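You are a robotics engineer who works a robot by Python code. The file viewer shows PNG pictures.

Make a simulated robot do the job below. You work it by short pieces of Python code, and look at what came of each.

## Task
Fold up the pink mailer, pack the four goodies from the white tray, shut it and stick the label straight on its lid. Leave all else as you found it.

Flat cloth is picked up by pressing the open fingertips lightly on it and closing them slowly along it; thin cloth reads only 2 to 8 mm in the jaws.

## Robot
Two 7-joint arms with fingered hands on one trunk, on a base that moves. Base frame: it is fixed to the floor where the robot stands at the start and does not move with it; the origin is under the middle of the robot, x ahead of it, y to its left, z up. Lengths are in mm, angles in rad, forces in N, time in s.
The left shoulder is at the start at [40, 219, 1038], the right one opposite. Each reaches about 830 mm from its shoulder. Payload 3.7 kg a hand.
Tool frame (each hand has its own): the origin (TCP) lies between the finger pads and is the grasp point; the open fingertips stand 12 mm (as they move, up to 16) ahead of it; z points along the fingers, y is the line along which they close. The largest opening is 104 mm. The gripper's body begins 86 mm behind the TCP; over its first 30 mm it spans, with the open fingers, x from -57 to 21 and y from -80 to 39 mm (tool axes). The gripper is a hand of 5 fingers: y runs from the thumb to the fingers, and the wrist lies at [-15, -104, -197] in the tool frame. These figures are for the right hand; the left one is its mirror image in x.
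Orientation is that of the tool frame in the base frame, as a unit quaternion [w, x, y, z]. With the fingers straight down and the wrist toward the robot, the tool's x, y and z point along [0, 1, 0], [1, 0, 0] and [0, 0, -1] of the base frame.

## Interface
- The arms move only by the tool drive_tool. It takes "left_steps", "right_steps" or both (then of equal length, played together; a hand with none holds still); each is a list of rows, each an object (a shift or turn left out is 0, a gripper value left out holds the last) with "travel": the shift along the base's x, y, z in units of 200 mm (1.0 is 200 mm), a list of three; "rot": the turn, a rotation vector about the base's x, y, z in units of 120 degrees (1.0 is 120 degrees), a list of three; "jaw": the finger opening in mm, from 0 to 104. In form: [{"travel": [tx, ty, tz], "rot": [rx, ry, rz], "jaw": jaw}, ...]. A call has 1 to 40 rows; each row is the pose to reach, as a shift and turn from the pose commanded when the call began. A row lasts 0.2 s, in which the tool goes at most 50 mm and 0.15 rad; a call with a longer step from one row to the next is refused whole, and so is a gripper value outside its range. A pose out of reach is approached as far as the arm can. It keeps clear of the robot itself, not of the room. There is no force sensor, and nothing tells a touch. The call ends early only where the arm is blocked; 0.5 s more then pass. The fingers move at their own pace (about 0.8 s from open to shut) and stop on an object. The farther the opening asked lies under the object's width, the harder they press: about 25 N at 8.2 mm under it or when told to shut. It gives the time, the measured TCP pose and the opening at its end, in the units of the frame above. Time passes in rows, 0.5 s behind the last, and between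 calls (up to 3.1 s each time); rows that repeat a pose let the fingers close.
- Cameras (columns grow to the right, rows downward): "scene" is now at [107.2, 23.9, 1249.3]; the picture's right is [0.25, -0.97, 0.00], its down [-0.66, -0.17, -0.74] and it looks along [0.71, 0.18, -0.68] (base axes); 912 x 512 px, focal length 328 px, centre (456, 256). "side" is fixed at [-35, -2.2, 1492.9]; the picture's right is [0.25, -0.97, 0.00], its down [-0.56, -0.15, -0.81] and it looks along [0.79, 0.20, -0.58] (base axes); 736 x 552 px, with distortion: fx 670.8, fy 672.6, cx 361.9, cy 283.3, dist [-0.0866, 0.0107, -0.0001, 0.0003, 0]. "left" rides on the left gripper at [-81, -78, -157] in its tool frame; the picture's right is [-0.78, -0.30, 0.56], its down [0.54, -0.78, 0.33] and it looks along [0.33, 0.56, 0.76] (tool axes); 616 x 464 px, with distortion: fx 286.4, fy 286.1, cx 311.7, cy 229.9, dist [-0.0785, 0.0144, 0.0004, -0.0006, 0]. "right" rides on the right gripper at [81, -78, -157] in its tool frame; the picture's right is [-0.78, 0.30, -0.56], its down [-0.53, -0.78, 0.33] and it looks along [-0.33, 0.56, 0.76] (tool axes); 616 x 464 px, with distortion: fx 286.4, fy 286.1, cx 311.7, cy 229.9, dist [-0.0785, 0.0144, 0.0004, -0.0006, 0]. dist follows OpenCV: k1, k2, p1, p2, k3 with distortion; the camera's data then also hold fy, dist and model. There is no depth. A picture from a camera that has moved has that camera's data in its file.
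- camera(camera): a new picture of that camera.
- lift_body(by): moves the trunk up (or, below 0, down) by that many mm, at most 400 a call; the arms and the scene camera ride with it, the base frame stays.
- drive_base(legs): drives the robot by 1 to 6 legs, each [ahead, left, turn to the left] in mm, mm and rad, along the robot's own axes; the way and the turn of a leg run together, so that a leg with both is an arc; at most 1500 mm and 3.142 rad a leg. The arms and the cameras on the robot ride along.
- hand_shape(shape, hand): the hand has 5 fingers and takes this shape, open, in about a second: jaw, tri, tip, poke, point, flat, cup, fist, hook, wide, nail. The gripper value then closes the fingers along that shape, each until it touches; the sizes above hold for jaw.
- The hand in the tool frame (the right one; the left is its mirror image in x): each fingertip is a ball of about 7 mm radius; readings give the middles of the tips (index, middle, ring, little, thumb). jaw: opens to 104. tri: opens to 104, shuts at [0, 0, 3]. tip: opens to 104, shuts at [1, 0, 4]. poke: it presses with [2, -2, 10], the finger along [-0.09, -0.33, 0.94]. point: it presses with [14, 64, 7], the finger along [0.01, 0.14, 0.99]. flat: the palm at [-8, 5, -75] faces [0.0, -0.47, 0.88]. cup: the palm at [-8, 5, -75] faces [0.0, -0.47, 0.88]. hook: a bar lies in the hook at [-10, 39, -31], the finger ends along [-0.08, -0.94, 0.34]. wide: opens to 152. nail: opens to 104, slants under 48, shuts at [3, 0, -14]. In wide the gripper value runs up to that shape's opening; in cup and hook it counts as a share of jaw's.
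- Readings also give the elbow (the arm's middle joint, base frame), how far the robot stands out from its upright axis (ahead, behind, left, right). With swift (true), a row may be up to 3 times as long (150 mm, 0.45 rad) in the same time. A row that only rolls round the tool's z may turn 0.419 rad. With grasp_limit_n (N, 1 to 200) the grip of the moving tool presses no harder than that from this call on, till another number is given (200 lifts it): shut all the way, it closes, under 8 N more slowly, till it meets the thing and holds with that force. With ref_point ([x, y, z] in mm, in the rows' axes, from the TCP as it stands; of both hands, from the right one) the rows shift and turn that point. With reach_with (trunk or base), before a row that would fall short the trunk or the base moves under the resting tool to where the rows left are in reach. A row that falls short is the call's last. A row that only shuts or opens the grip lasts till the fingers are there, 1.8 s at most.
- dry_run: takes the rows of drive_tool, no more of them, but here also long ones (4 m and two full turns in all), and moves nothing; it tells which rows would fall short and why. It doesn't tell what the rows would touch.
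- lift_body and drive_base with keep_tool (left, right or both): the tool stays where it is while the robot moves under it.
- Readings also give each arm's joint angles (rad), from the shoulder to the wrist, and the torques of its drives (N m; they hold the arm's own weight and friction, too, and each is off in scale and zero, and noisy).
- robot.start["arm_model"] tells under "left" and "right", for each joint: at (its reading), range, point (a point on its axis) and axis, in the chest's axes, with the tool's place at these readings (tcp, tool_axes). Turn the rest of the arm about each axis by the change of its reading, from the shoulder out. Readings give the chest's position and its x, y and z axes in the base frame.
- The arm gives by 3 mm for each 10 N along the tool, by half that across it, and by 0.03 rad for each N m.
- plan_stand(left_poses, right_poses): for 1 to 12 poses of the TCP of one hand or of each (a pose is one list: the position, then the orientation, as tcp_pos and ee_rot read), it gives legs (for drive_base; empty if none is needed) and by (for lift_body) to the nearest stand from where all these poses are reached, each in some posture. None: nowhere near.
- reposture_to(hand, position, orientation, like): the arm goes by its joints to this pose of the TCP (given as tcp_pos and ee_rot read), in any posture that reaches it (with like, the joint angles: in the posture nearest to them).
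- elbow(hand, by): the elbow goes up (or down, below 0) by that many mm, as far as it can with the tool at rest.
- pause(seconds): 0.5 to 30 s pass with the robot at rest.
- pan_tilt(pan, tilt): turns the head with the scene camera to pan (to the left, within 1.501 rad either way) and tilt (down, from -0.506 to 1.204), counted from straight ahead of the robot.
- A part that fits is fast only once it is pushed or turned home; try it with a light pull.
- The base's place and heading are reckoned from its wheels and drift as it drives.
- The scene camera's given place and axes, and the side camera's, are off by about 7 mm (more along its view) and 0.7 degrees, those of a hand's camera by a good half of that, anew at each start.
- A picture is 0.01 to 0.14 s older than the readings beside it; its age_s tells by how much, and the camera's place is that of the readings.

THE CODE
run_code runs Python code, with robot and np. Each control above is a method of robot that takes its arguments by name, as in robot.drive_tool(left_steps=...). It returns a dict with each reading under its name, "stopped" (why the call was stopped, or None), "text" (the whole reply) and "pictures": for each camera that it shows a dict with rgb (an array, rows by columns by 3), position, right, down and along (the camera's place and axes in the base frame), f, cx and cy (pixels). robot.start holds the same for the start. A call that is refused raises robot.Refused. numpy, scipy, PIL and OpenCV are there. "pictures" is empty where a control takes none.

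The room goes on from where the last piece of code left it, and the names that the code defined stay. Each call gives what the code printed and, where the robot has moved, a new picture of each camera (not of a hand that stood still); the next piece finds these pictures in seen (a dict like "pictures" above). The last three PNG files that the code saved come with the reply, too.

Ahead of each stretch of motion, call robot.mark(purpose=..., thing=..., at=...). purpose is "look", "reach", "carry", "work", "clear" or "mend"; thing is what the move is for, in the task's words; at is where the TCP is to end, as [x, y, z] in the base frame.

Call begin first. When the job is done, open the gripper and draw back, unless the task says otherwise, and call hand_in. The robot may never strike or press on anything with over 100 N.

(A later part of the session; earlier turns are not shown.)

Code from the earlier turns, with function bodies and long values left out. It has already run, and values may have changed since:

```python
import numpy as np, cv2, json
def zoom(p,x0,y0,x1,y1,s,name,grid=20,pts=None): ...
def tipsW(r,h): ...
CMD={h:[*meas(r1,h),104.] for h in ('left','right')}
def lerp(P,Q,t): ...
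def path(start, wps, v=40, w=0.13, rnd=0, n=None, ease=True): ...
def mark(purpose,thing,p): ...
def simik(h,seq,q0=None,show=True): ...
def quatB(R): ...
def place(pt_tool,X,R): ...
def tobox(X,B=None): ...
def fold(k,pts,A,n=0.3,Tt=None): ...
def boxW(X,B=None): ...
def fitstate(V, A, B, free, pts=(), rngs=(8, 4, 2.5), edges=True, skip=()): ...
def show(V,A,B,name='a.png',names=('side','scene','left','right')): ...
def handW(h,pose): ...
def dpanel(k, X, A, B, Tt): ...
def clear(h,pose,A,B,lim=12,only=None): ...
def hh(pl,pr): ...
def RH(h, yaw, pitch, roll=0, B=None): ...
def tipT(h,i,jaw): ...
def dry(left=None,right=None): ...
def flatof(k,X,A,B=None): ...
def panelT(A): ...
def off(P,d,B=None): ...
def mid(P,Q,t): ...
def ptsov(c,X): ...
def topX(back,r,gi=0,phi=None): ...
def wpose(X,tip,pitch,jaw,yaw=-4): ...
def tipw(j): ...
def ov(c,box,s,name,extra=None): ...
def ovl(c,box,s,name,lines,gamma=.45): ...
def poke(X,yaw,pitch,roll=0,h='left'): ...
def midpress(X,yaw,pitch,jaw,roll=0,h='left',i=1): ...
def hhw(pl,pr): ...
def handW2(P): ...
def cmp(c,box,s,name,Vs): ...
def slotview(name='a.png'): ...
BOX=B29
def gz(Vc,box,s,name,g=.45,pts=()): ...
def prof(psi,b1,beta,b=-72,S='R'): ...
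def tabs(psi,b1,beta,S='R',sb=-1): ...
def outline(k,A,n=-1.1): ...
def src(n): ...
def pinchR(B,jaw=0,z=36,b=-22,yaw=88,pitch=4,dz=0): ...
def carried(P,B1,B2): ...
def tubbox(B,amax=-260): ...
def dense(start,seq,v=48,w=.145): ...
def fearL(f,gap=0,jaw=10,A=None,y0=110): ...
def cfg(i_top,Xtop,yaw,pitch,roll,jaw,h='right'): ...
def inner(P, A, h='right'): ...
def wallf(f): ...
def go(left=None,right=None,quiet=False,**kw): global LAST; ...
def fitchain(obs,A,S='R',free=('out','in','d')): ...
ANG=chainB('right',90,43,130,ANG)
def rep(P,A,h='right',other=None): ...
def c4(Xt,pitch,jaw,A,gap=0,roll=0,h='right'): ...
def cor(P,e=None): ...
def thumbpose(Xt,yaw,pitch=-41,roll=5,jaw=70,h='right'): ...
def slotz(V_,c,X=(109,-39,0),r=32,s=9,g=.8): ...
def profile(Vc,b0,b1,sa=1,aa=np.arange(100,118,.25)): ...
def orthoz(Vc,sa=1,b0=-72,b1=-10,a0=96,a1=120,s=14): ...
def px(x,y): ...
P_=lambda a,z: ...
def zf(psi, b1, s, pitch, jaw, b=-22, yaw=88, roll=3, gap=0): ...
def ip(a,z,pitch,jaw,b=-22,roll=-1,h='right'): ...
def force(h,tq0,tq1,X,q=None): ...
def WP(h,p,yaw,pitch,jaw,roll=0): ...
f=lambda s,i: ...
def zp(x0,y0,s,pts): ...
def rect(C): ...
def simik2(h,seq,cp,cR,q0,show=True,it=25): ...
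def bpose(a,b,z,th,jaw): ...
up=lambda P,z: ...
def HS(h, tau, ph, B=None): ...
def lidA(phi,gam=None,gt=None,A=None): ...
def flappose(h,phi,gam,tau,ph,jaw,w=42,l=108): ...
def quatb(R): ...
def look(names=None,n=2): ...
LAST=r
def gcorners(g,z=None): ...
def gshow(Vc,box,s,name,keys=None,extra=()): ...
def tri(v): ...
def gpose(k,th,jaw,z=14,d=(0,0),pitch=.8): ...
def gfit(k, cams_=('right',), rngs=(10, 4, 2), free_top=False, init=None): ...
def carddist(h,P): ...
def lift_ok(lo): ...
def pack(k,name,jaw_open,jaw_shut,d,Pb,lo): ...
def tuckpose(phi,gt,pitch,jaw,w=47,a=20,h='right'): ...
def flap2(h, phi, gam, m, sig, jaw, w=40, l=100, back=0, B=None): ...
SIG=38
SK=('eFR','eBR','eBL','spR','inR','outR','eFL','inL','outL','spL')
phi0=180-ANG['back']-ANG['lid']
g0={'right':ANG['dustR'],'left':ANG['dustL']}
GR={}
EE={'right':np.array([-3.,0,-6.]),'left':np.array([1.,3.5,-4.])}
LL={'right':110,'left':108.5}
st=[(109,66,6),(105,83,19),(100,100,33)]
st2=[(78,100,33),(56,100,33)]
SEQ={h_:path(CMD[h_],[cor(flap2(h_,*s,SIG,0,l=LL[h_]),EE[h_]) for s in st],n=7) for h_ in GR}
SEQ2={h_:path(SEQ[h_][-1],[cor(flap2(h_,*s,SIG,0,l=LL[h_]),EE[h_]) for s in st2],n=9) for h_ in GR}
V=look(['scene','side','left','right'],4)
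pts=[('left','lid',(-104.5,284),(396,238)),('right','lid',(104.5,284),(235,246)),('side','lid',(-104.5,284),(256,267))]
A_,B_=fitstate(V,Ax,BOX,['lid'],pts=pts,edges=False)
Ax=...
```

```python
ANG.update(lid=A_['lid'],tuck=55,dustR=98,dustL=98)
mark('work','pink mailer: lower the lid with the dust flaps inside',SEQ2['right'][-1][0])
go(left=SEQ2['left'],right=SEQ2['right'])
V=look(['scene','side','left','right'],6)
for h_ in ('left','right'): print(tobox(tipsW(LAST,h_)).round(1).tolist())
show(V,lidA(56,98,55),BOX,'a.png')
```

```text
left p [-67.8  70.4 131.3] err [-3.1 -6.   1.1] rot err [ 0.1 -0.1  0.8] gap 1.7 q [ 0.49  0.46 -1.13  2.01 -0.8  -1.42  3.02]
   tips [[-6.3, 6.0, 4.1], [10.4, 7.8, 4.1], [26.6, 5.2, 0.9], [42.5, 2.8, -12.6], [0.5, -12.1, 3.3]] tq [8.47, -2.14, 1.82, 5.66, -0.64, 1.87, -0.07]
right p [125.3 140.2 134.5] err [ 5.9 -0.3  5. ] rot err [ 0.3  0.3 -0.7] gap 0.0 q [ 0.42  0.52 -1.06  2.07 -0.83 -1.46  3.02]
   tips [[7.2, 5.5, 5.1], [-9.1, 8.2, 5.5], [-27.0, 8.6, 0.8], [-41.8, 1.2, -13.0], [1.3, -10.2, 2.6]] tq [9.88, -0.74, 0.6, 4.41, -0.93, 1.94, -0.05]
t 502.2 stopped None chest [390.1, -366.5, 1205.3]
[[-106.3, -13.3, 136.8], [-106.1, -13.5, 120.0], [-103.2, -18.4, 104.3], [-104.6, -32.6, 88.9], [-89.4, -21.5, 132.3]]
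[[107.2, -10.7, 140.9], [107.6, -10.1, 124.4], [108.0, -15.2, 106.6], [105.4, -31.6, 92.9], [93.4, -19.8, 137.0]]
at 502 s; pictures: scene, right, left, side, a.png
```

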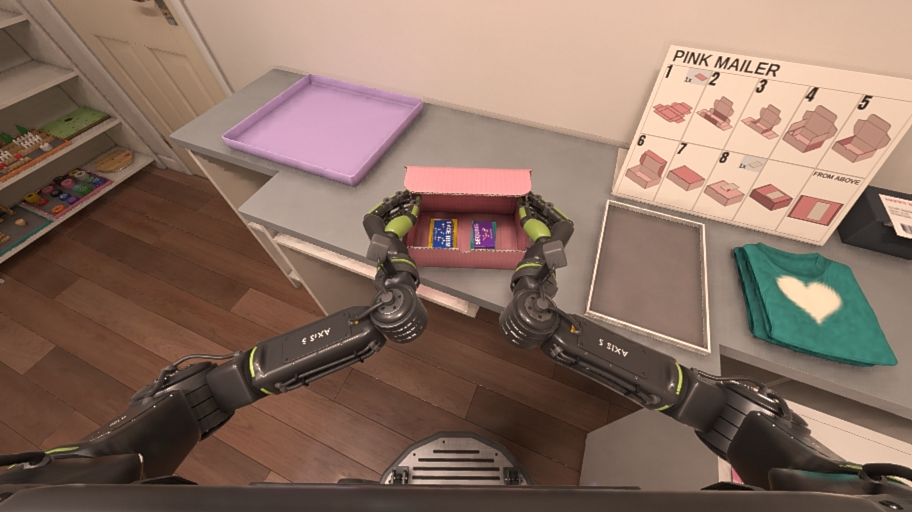

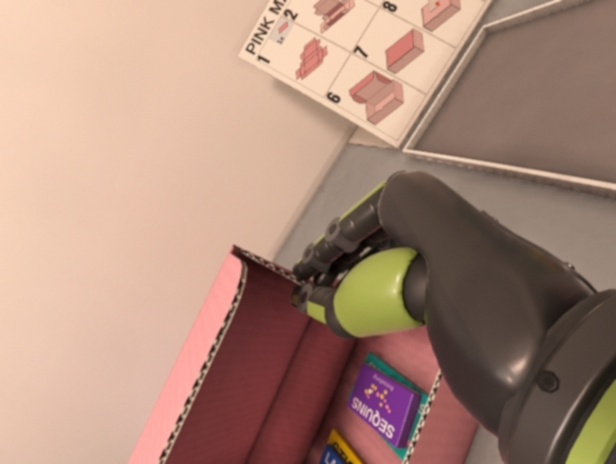

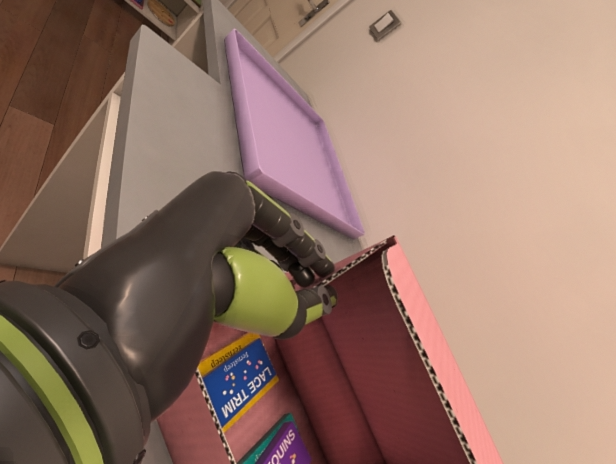

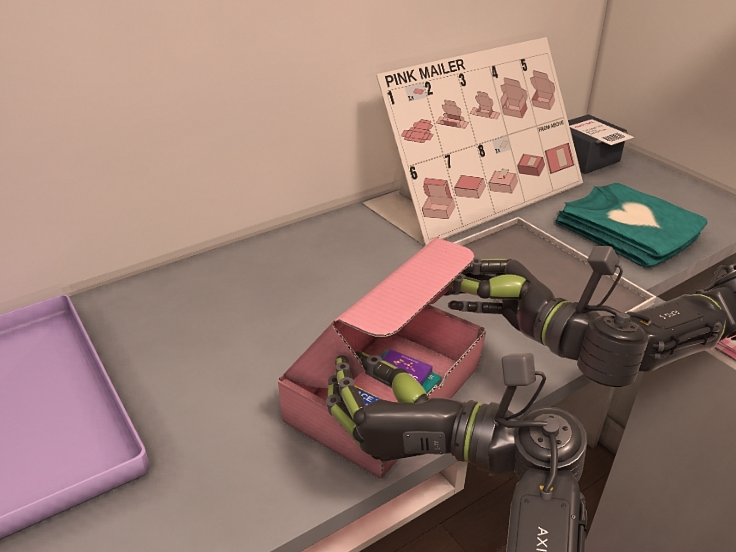

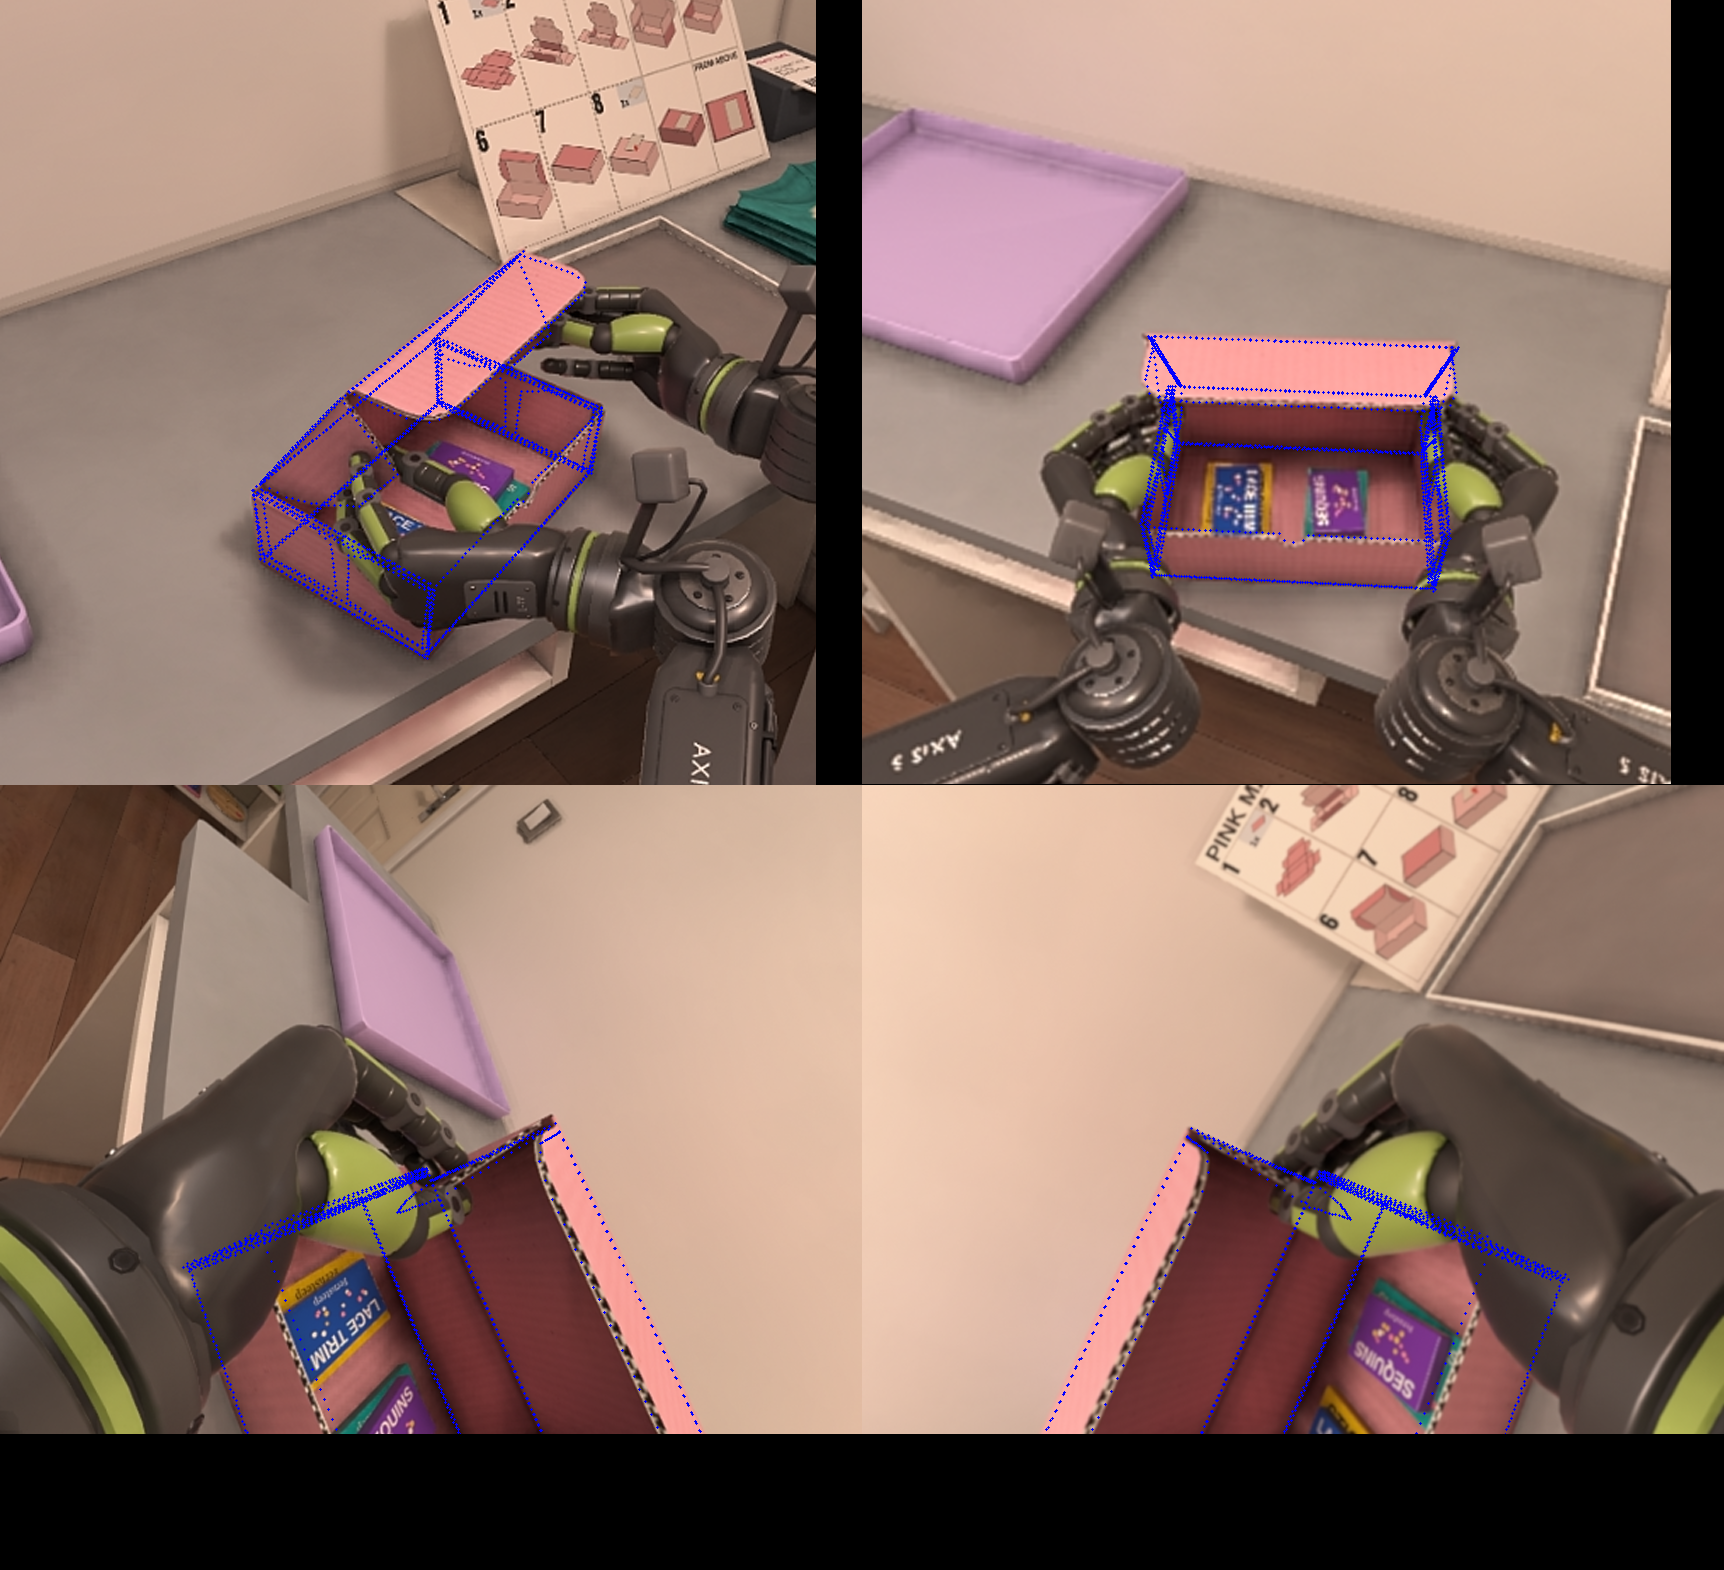

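```python
ANG.update(lidA(56,98,55))
def lidtuck(phi,gt,jaw,wt=38,a=0,gap_t=0,gap_f=0,h='right',B=None):
    # thumb on the tuck's outer face, index/middle on the lid's top; jaw fixed
    A=lidA(phi,88,gt); Xt=fold('tuck',(a,284+wt),A,n=-2.2-7.4-gap_t)[0]; D=jaw+14
    ls=np.linspace(60,143,400); Xf=fold('lid',np.c_[np.full(400,a),140.5+ls],A,n=-2.2-7.2-gap_f); i=np.argmin(np.abs(np.linalg.norm(Xf-Xt,axis=1)-D))
    d=Xf[i]-Xt; pitch=np.degrees(np.arctan2(d[2],d[1]))+np.degrees(1/D); R=RH(h,0,pitch,0,B)
    return (place(tipT(h,4,jaw),boxW(Xt,B).ravel(),R),R,jaw),round(ls[i]),round(pitch)
for s in [(53,55,46,36,0,3),(44,55,46,36,0,3),(35,55,46,36,0,3),(34,78,46,37,0,0),(33,100,46,38,0,0),(26,99,46,36,0,0),(20,97,46,34,0,0)]:
    P,l,p=lidtuck(*s); print(s[:2],l,p,tobox(P[0]).round(0),clear('right',P,lidA(s[0],88,s[1]),BOX,10),'tuck tip',fold('tuck',(0,347),lidA(s[0],88,s[1]),n=-2.2)[0].round(0))
def backstop(gap=0,a=-12,z=48,roll=10,jaw=70,yaw=86,B=None):
    R=RH('left',yaw,0,roll,B); P=(boxW((a,110,z),B).ravel(),R,jaw)
    for k in range(6):
        c=clear('left',P,lidA(35,88,55),B or BOX,99,only=['back','lid']); P=off(P,(0,gap-min(v[0] for v in c.values()),0),B)
    return P
for roll,yaw in ((8,86),(12,86),(12,82)):
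    BS=backstop(roll=roll,yaw=yaw); C,Rr,Ct=handW('left',BS); Tt=panelT(lidA(35,88,55)); d=np.minimum(dpanel('back',C,None,BOX,Tt),dpanel('lid',C,None,BOX,Tt))-Rr
    print(roll,yaw,tobox(BS[0]).round(0),'thumb',d[Ct[:,1]<0].min().round(1),'fingers',d[Ct[:,1]>0].min().round(1),clear('left',BS,lidA(53,88,55),BOX,10),[round(hh(BS,lidtuck(*s)[0])) for s in [(53,55,46,36),(35,55,46,36),(20,97,46,34)]])
    o=simik('left',path(CMD['left'],[(boxW((-190,-40,130)).ravel(),RH('left',50,30,-30),40),(boxW((-150,115,110)).ravel(),BS[1],70),BS]))
```

```text
(53, 55) 123 -20 [ -0. -15. 184.] {'lid': (0.8, (6, 31, 4)), 'tuck': (3.6, (0, -31, 3))} tuck tip [  0. -71. 180.]
(44, 55) 123 -11 [ -0. -32. 168.] {'lid': (0.8, (6, 31, 4)), 'tuck': (3.6, (0, -31, 3))} tuck tip [  0. -87. 156.]
(35, 55) 123 -2 [  0. -47. 149.] {'lid': (0.8, (6, 31, 4)), 'tuck': (3.6, (0, -31, 3))} tuck tip [  0. -99. 128.]
(34, 78) 118 13 [  0. -45. 137.] {'lid': (1.0, (6, 31, 4)), 'tuck': (0.7, (0, -31, 3))} tuck tip [  0. -87. 104.]
(33, 100) 110 21 [ -0. -38. 126.] {'lid': (1.1, (6, 31, 4)), 'tuck': (0.9, (0, -31, 3))} tuck tip [  0. -68.  87.]
(26, 99) 108 25 [ -0. -44. 112.] {'lid': (1.1, (-11, 31, 4)), 'tuck': (0.9, (0, -31, 3))} tuck tip [  0. -71.  69.]
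(20, 97) 107 28 [  0. -48. 101.] {'lid': (1.0, (6, 31, 4)), 'tuck': (1.0, (0, -31, 3))} tuck tip [  0. -72.  54.]
8 86 [-12.  96.  48.] thumb 0.2 fingers 0.0 {'back': (0.0, (-7, 49, -23)), 'lid': (0.0, (-7, 49, -23)), 'tuck': (-0.5, (-85, -85, -170))} [30, 46, 59]
left max err 0.0 0.000 min margin 0.10 at row 0 [ 0.35  0.42 -0.95  2.   -0.86 -1.21  2.9 ] end [ 1.39  0.05 -1.52  0.55 -1.13  1.05  1.86]
12 86 [-12.  97.  48.] thumb 0.5 fingers 0.0 {'back': (0.0, (-7, 49, -23)), 'lid': (0.0, (-7, 49, -23)), 'tuck': (-8.1, (-85, -85, -170))} [26, 48, 53]
left max err 0.0 0.000 min margin 0.10 at row 0 [ 0.35  0.42 -0.95  2.   -0.86 -1.21  2.9 ] end [ 1.39  0.11 -1.54  0.7  -1.19  0.95  1.91]
12 82 [-12. 100.  48.] thumb 0.0 fingers 6.2 {'back': (0.0, (0, -48, -22)), 'lid': (0.0, (0, -48, -22)), 'tuck': (-8.0, (-85, -85, -170))} [26, 39, 44]
left max err 0.0 0.000 min margin 0.10 at row 0 [ 0.35  0.42 -0.95  2.   -0.86 -1.21  2.9 ] end [ 1.39  0.13 -1.56  0.74 -1.22  0.9   2.01]
at 502 s; pictures: none, as the robot has not moved
```

```python
EE={'right':np.array([-1.5,0,-4.]),'left':np.array([.5,4.5,-2.])}
RL_={h_:cor(flap2(h_,53,86,33,SIG,0,l=LL[h_]),EE[h_]) for h_ in GR}
PR=RL_['right']; PL=RL_['left']
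def ret(P,d,jaw,dz=0): return (P[0]-P[1][:,2]*d+[0,0,dz],P[1],jaw)
eR=np.array([-1.5,-.3,-1.5])
C0=cor(lidtuck(53,55,46,36,0,3)[0],eR); C0h=off(C0,(0,3,10))
O1=ret(PR,2,22); O2=ret(PR,46,30)
wp=[(*O2,22),(boxW((168,-72,165)).ravel(),lerp(O2,C0,.25)[1],36,34),(boxW((135,-55,222)).ravel(),lerp(O2,C0,.6)[1],44,38),(*off(C0,(25,0,38)),38),(*C0h,18)]
sR=[lerp(CMD['right'],PR,.55),PR,O1]+path(O1,wp,rnd=2,w=.14); sL=[lerp(CMD['left'],PL,.55)]+[PL]*(len(sR)-1)
At=lidA(53,86,55)
print(len(sR),[(tobox(p[0]).round(0).tolist(),clear('right',p,At,BOX,8),round(hh(PL,p))) for p in sR])
dry(left=sL,right=sR); o=simik('right',sR)
```

```text
22 [([104.0, -19.0, 128.0], {'dustR': (-8.0, (-27, 7, 0))}, 163), ([109.0, -22.0, 126.0], {'dustR': (-4.0, (6, 7, 4))}, 178), ([110.0, -23.0, 126.0], {'dustR': (7.1, (0, -22, -2))}, 172), ([116.0, -32.0, 127.0], {'dustR': (1.7, (0, -19, 3))}, 179), ([131.0, -51.0, 130.0], {}, 195), ([146.0, -63.0, 140.0], {}, 210), ([155.0, -67.0, 150.0], {}, 222), ([160.0, -68.0, 161.0], {}, 228), ([160.0, -68.0, 172.0], {}, 231), ([157.0, -66.0, 183.0], {}, 231), ([151.0, -63.0, 195.0], {}, 230), ([142.0, -59.0, 205.0], {}, 226), ([132.0, -55.0, 212.0], {}, 220), ([118.0, -49.0, 217.0], {}, 211), ([102.0, -43.0, 220.0], {}, 199), ([84.0, -37.0, 221.0], {}, 185), ([64.0, -30.0, 221.0], {}, 168), ([48.0, -24.0, 220.0], {}, 152), ([32.0, -19.0, 217.0], {}, 137), ([17.0, -15.0, 211.0], {}, 121), ([4.0, -13.0, 199.0], {}, 105), ([-2.0, -12.0, 193.0], {}, 97)]
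22 rows: every row is in reach
right max err 0.0 0.000 min margin 0.05 at row 8 [ 0.09  0.8  -0.29  2.47  0.15 -1.09  1.91] end [ 1.69  0.28 -1.52  1.39  1.4  -1.56  1.17]
at 502 s; pictures: scene, side
```

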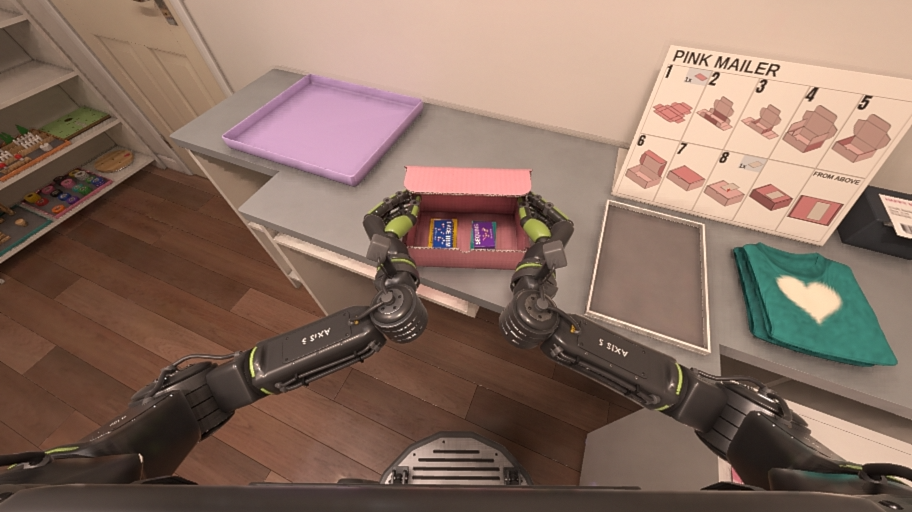

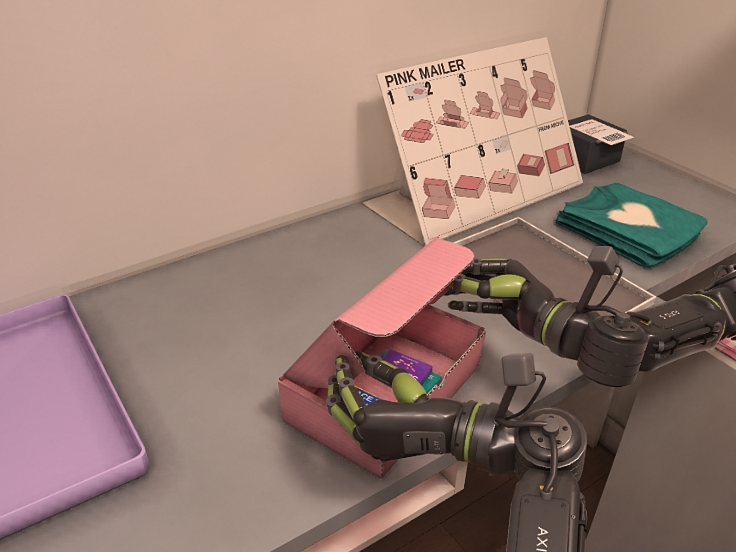

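```python
O2=off((PR[0],PR[1],30),(10,-42,0))
wp=[(*O2,22),(boxW((166,-68,165)).ravel(),lerp(O2,C0,.28)[1],36,34),(boxW((135,-50,222)).ravel(),lerp(O2,C0,.6)[1],44,38),(*off(C0,(25,0,38)),38),(*C0h,18)]
sR=[lerp(CMD['right'],PR,.55),PR,O1]+path(O1,wp,rnd=2,w=.14); sL=[lerp(CMD['left'],PL,.55)]+[PL]*(len(sR)-1)
print(len(sR),[clear('right',p,At,BOX,8) for p in sR[2:8]]); dry(left=sL,right=sR)
mark('reach','pink mailer: top of the lid and tuck flap',C0h[0])
go(left=sL,right=sR)
V=look(['scene','side','left','right'],6)
A_,B_=fitstate(V,lidA(53,86,55),BOX,['lid','tuck','x','y','yaw'],skip=SK+('dustL',),rngs=(6,4,2.5))
for h_ in ('left','right'): print(tobox(tipsW(LAST,h_),B_).round(1).tolist())
show(V,A_,B_,'a.png')
```

```text
22 [{'dustR': (7.1, (0, -22, -2))}, {'dustR': (5.9, (0, -19, 3))}, {}, {}, {}, {}]
22 rows: every row is in reach
left p [-76.5  65.1 127.3] err [-1.7 -5.4  0.2] rot err [-0.4 -0.3  0.3] gap 1.2 q [ 0.39  0.61 -1.    2.06 -0.81 -1.06  2.93]
   tips [[-4.9, 4.4, 4.1], [11.8, 4.4, 2.9], [27.7, 3.2, 1.0], [42.5, 2.8, -12.6], [-0.1, -11.3, 3.3]] tq [7.18, 2.43, 3.21, 3.73, -0.61, 0.14, -0.07]
right p [ 27.2 110.3 193.7] err [ 3.  -0.7  1.1] rot err [ 0.1  0.1 -0. ] gap 44.7 q [ 1.5   0.25 -1.21  1.42  1.17 -1.77  1.12]
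   tips [[5.6, 29.7, 4.0], [-11.2, 29.8, 4.3], [-27.3, 30.0, 0.3], [-41.7, 32.2, -12.2], [0.3, -30.7, 3.0]] tq [19.57, 0.05, 3.37, 1.03, -0.52, 0.46, 0.02]
t 507.6 stopped None chest [390.5, -365.0, 1203.2]
fit {'lid': 27.7, 'tuck': 84.1, 'x': 29.4, 'y': 100.1, 'yaw': 11.3} {'front': 7, 'dustR': 6, 'tuck': 26} pts 
[[-112.5, -7.8, 132.1], [-113.6, -9.3, 115.5], [-114.0, -12.1, 99.6], [-120.5, -24.7, 85.4], [-99.1, -16.0, 127.1]]
[[-9.4, 35.9, 179.7], [7.2, 38.2, 179.3], [22.9, 42.1, 183.0], [36.3, 50.4, 194.0], [3.8, -19.1, 201.5]]
at 508 s; pictures: scene, right, left, side, a.png
```

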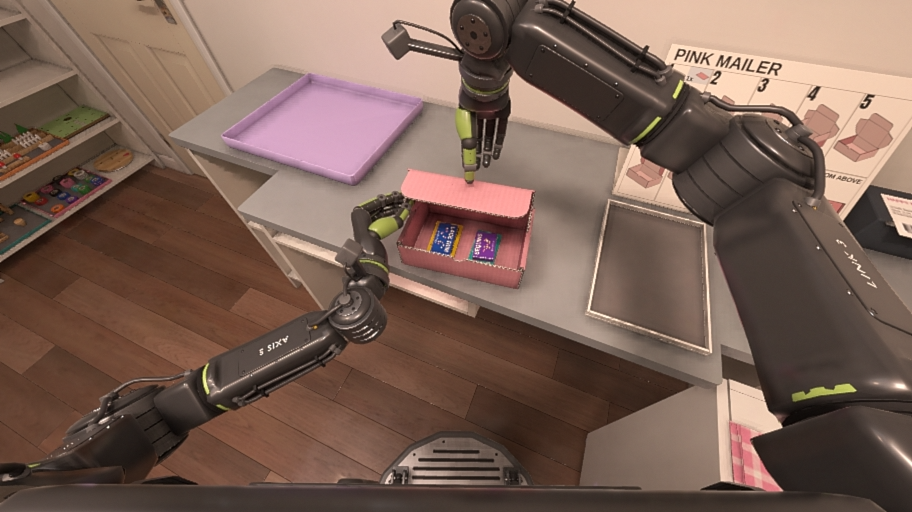

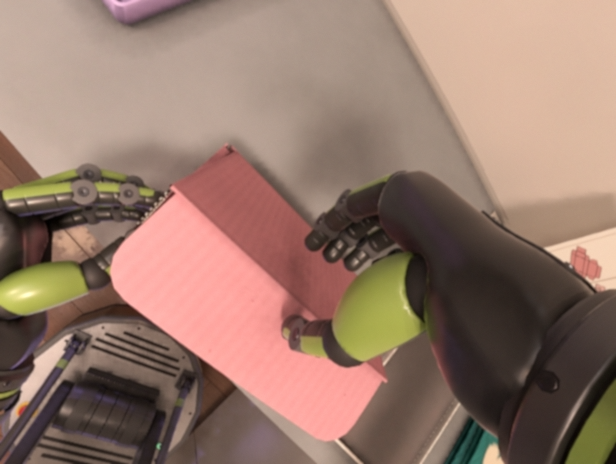

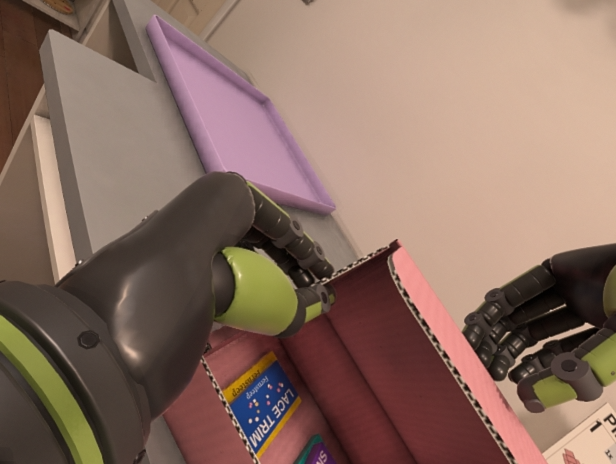

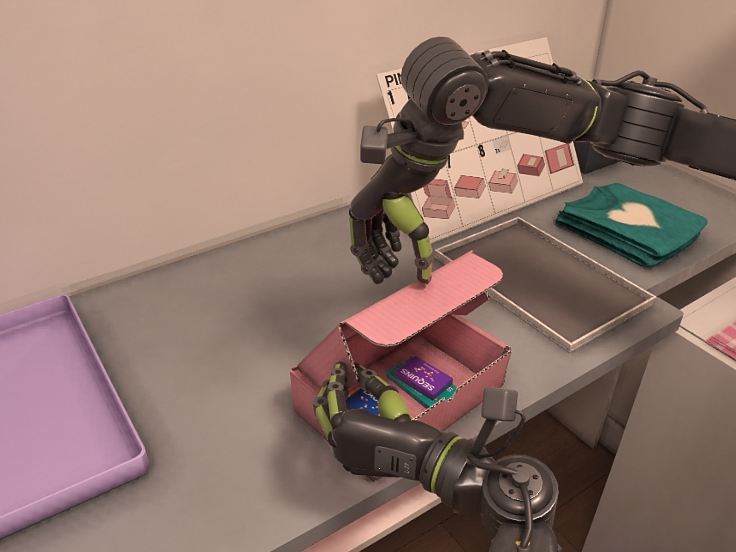

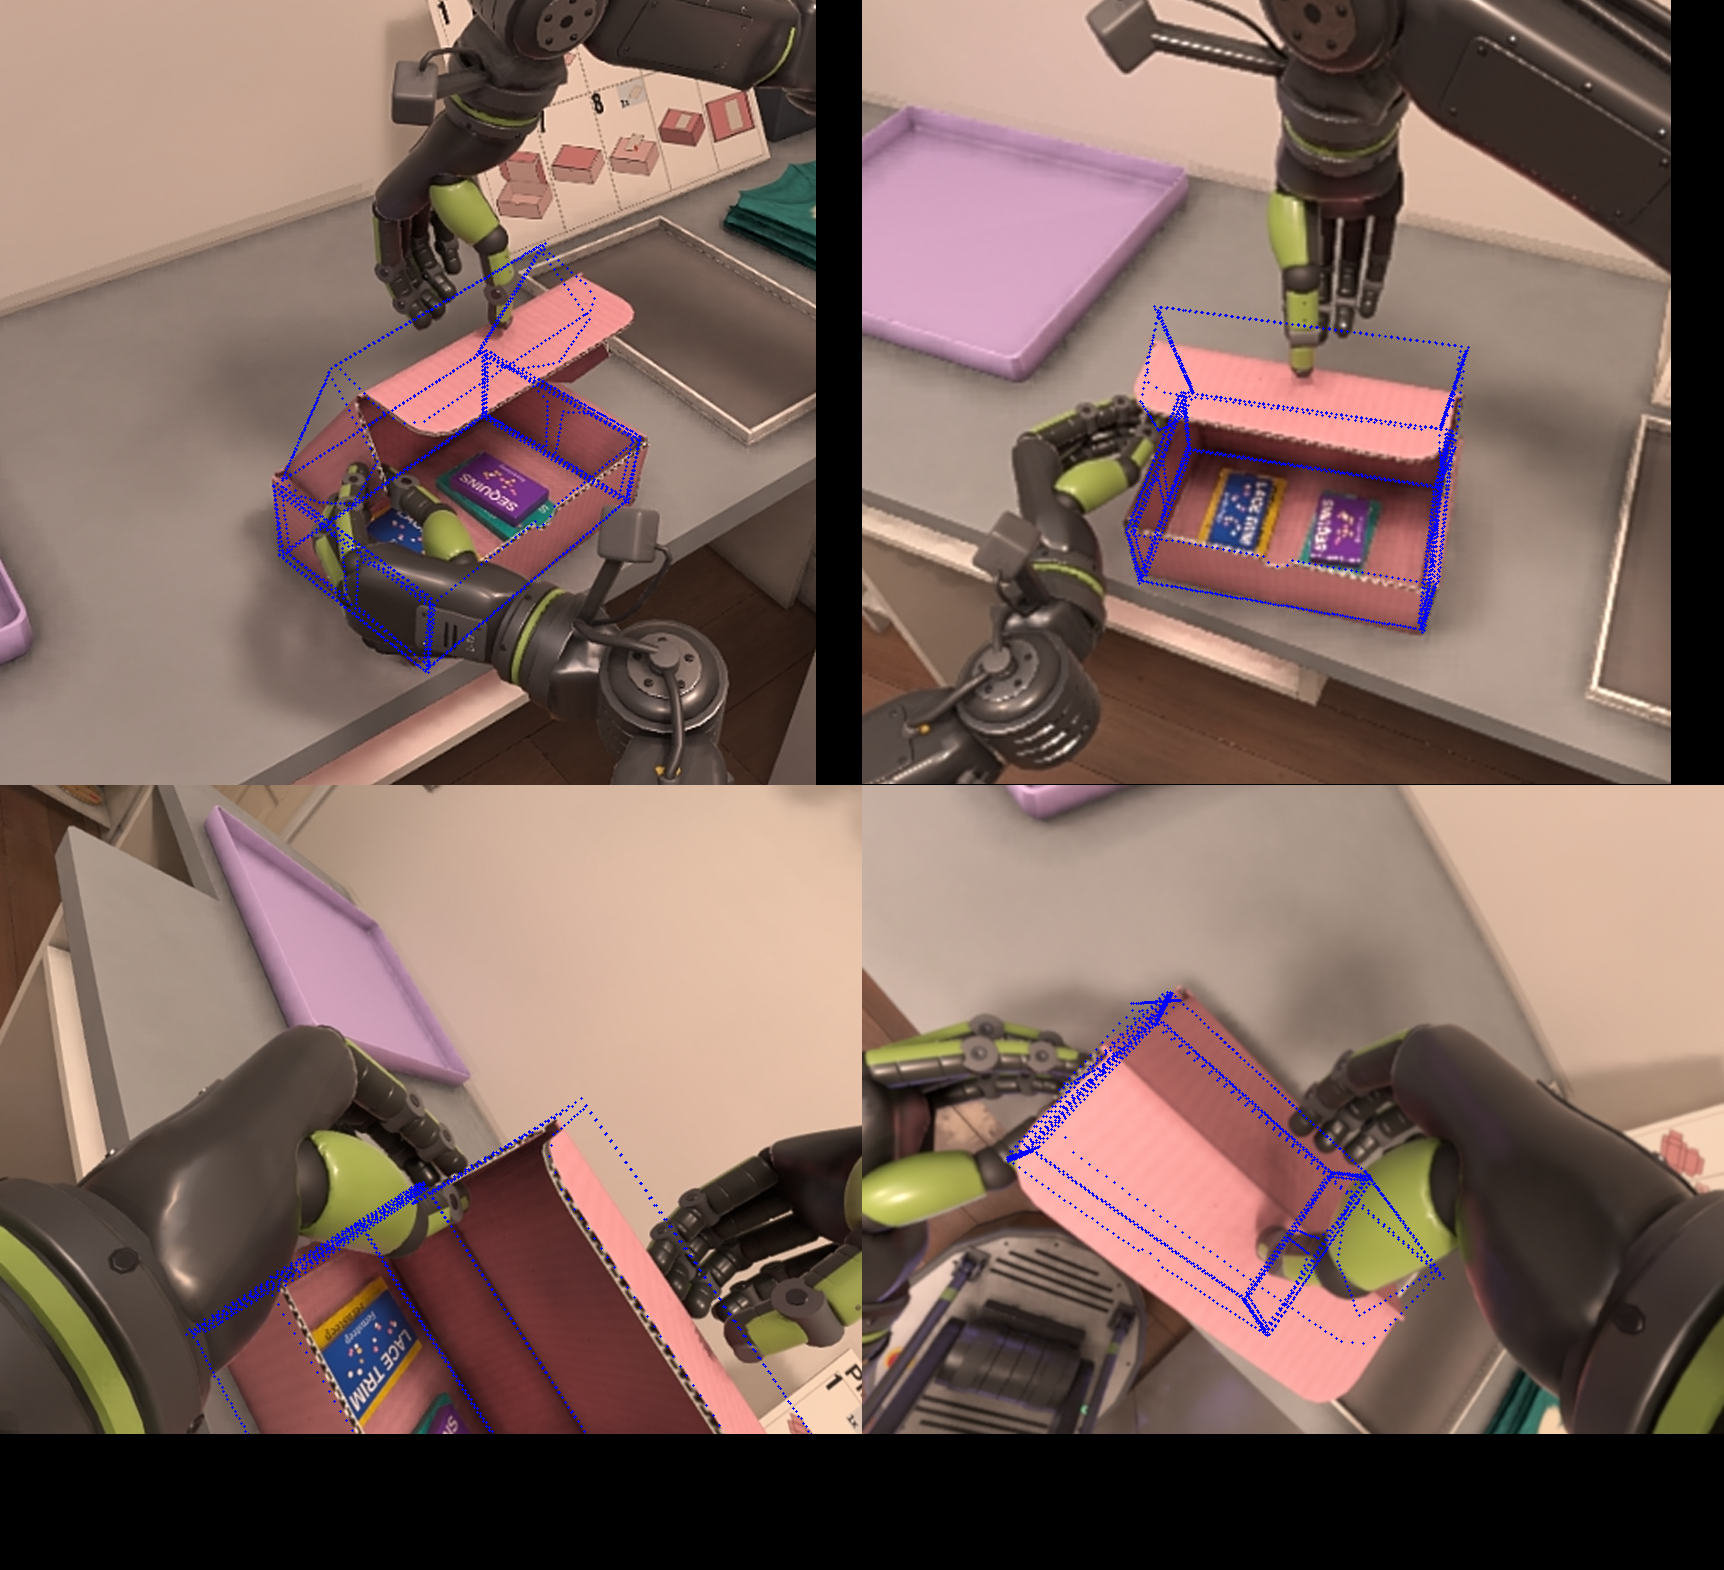

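```python
zoom(V['side'],280,235,530,490,5,'a.png',10)
zoom(V['scene'],390,160,550,300,8,'b.png',10)
```

```text
at 508 s; pictures: a.png, b.png
```

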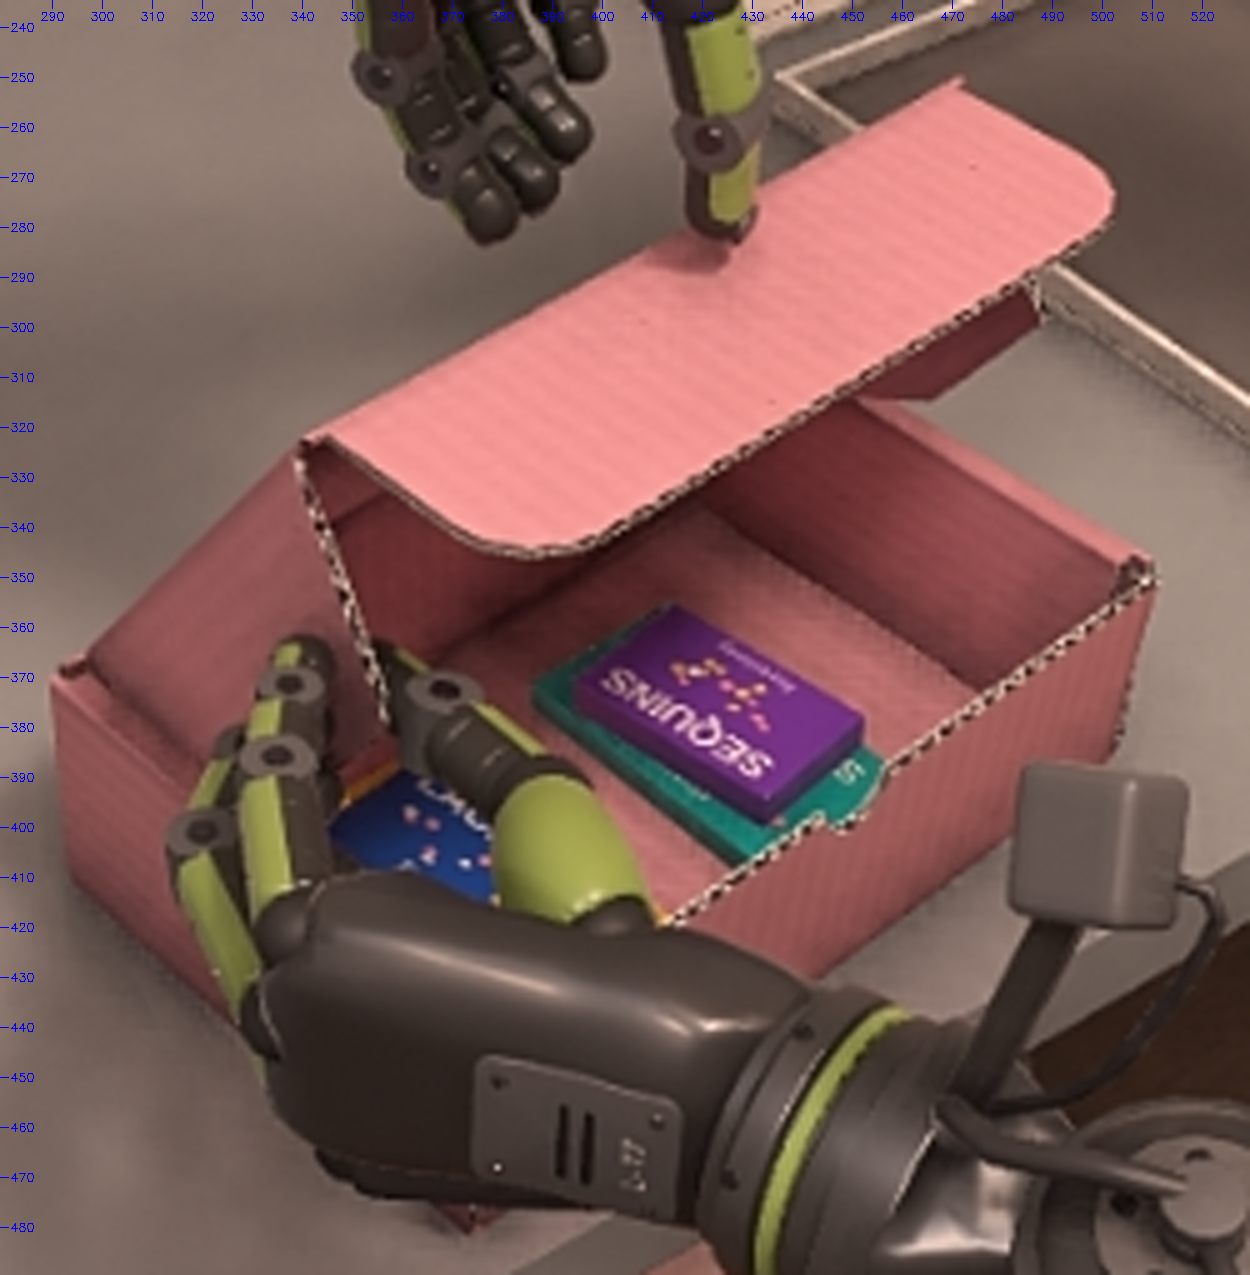

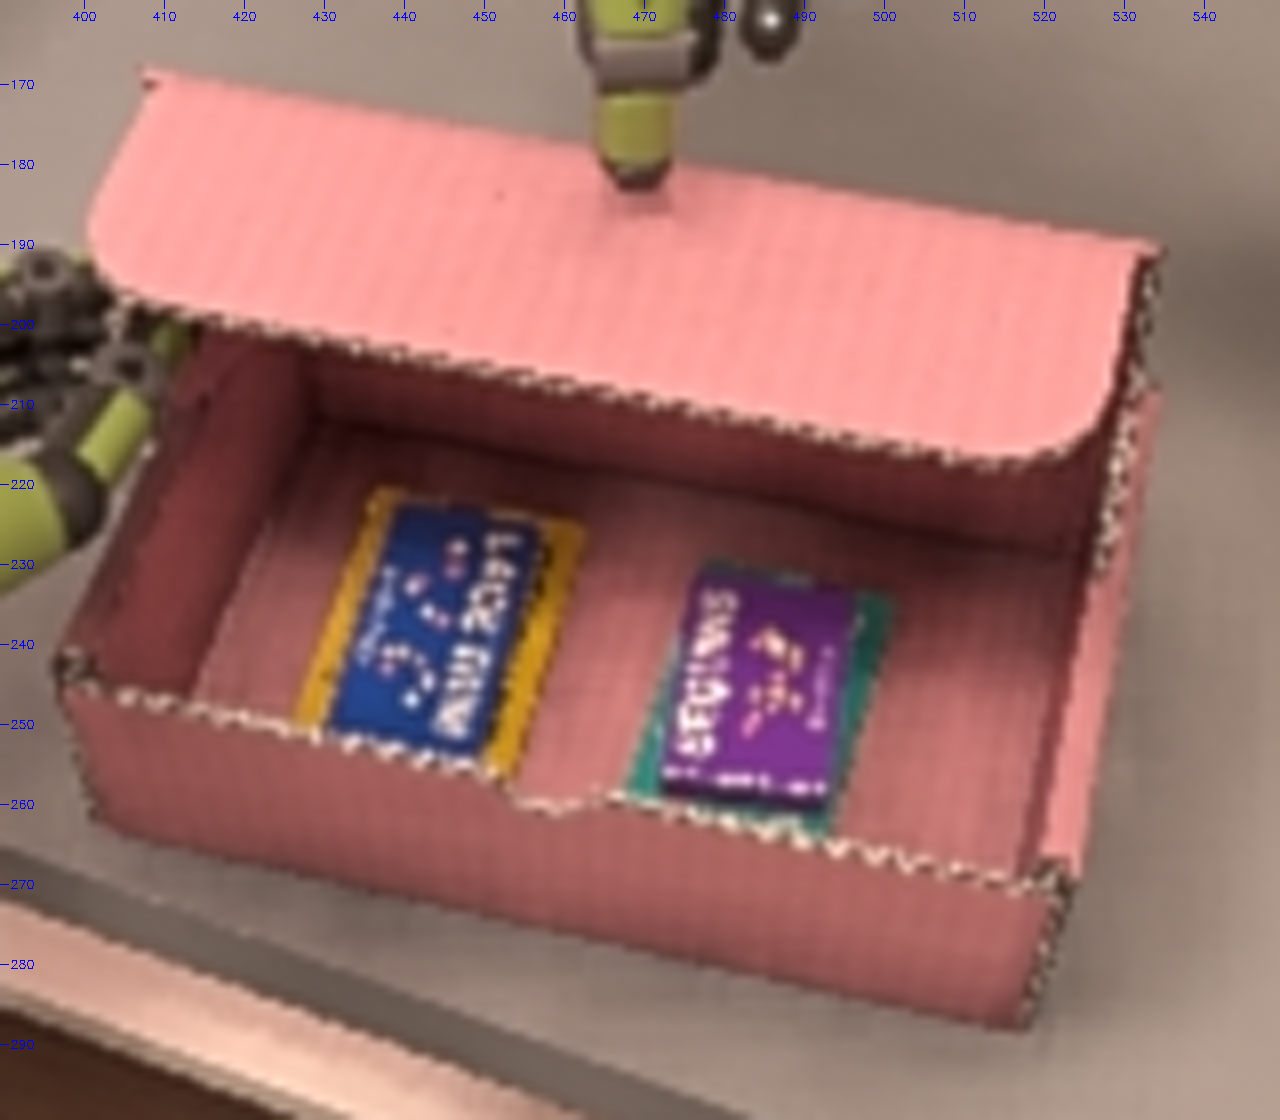

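```python
S_=lambda p:zp(280,235,5,[p])[0]; C_=lambda p:zp(390,160,8,[p])[0]
pts=[('side','lid',(-104.5,284),S_((303,442))),('side','lid',(104.5,284),S_((963,78))),('side','front',(112.5,-141),S_((1157,578))),('side','base',(-116,-74),S_((468,1233))),('side','outL',(-184,74),S_((52,683))),('side','base',(-116,74),S_((72,880))),('side','tuck',(-83,347),S_((560,552))),
('scene','lid',(-104.5,284),C_((143,70))),('scene','lid',(104.5,284),C_((1163,247))),('scene','front',(-112.5,-141),C_((62,682))),('scene','front',(112.5,-141),C_((1068,893))),('scene','base',(-115,-75),C_((95,820))),('scene','base',(115,-75),C_((1028,1027))),('scene','tuck',(83,347),C_((1010,462))),
('right','lid',(-104.5,284),(172,187)),('right','lid',(104.5,284),(387,381)),('left','lid',(-104.5,284),(399,240))]
A_,B_=fitstate(V,lidA(53,86,55),B_,['lid','tuck','back','front','x','y','yaw'],pts=pts,edges=False)
print(180-A_['back']-A_['lid'])
for h_ in ('left','right'): print(tobox(tipsW(LAST,h_),B_).round(1).tolist())
print(boxW(np.array([(-116,-76,0),(116,-76,0)]),B_).round(0))
show(V,A_,B_,'a.png')
```

```text
fit {'lid': 35.3, 'tuck': 57.7, 'back': 89.2, 'front': 84.6, 'x': 31.5, 'y': 103.0, 'yaw': 8.1} {} pts [-1.6 -0.4 -2.1 -0.1 -1.1  0.7 -0.7  0.4  0.8 -1.1 -0.9  0.   4.1 -0.2
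  0.5 -0.3  0.5 -0.1  0.7  0.3 -1.4  0.4  1.2  1.2 -0.3  1.  -0.7  0.7
  0.3 -0.5 -0.4  0.3 -0.2  0.1]
55.54764528865854
[[-114.4, -16.5, 132.1], [-115.4, -18.2, 115.5], [-115.7, -20.9, 99.6], [-121.5, -33.9, 85.4], [-100.6, -24.0, 127.1]]
[[-13.9, 32.7, 179.7], [2.6, 36.0, 179.3], [18.1, 40.7, 183.0], [31.0, 49.8, 194.0], [2.3, -21.5, 201.5]]
[[-73.  11.   0.]
 [157.  44.   0.]]
at 508 s; pictures: a.png
```

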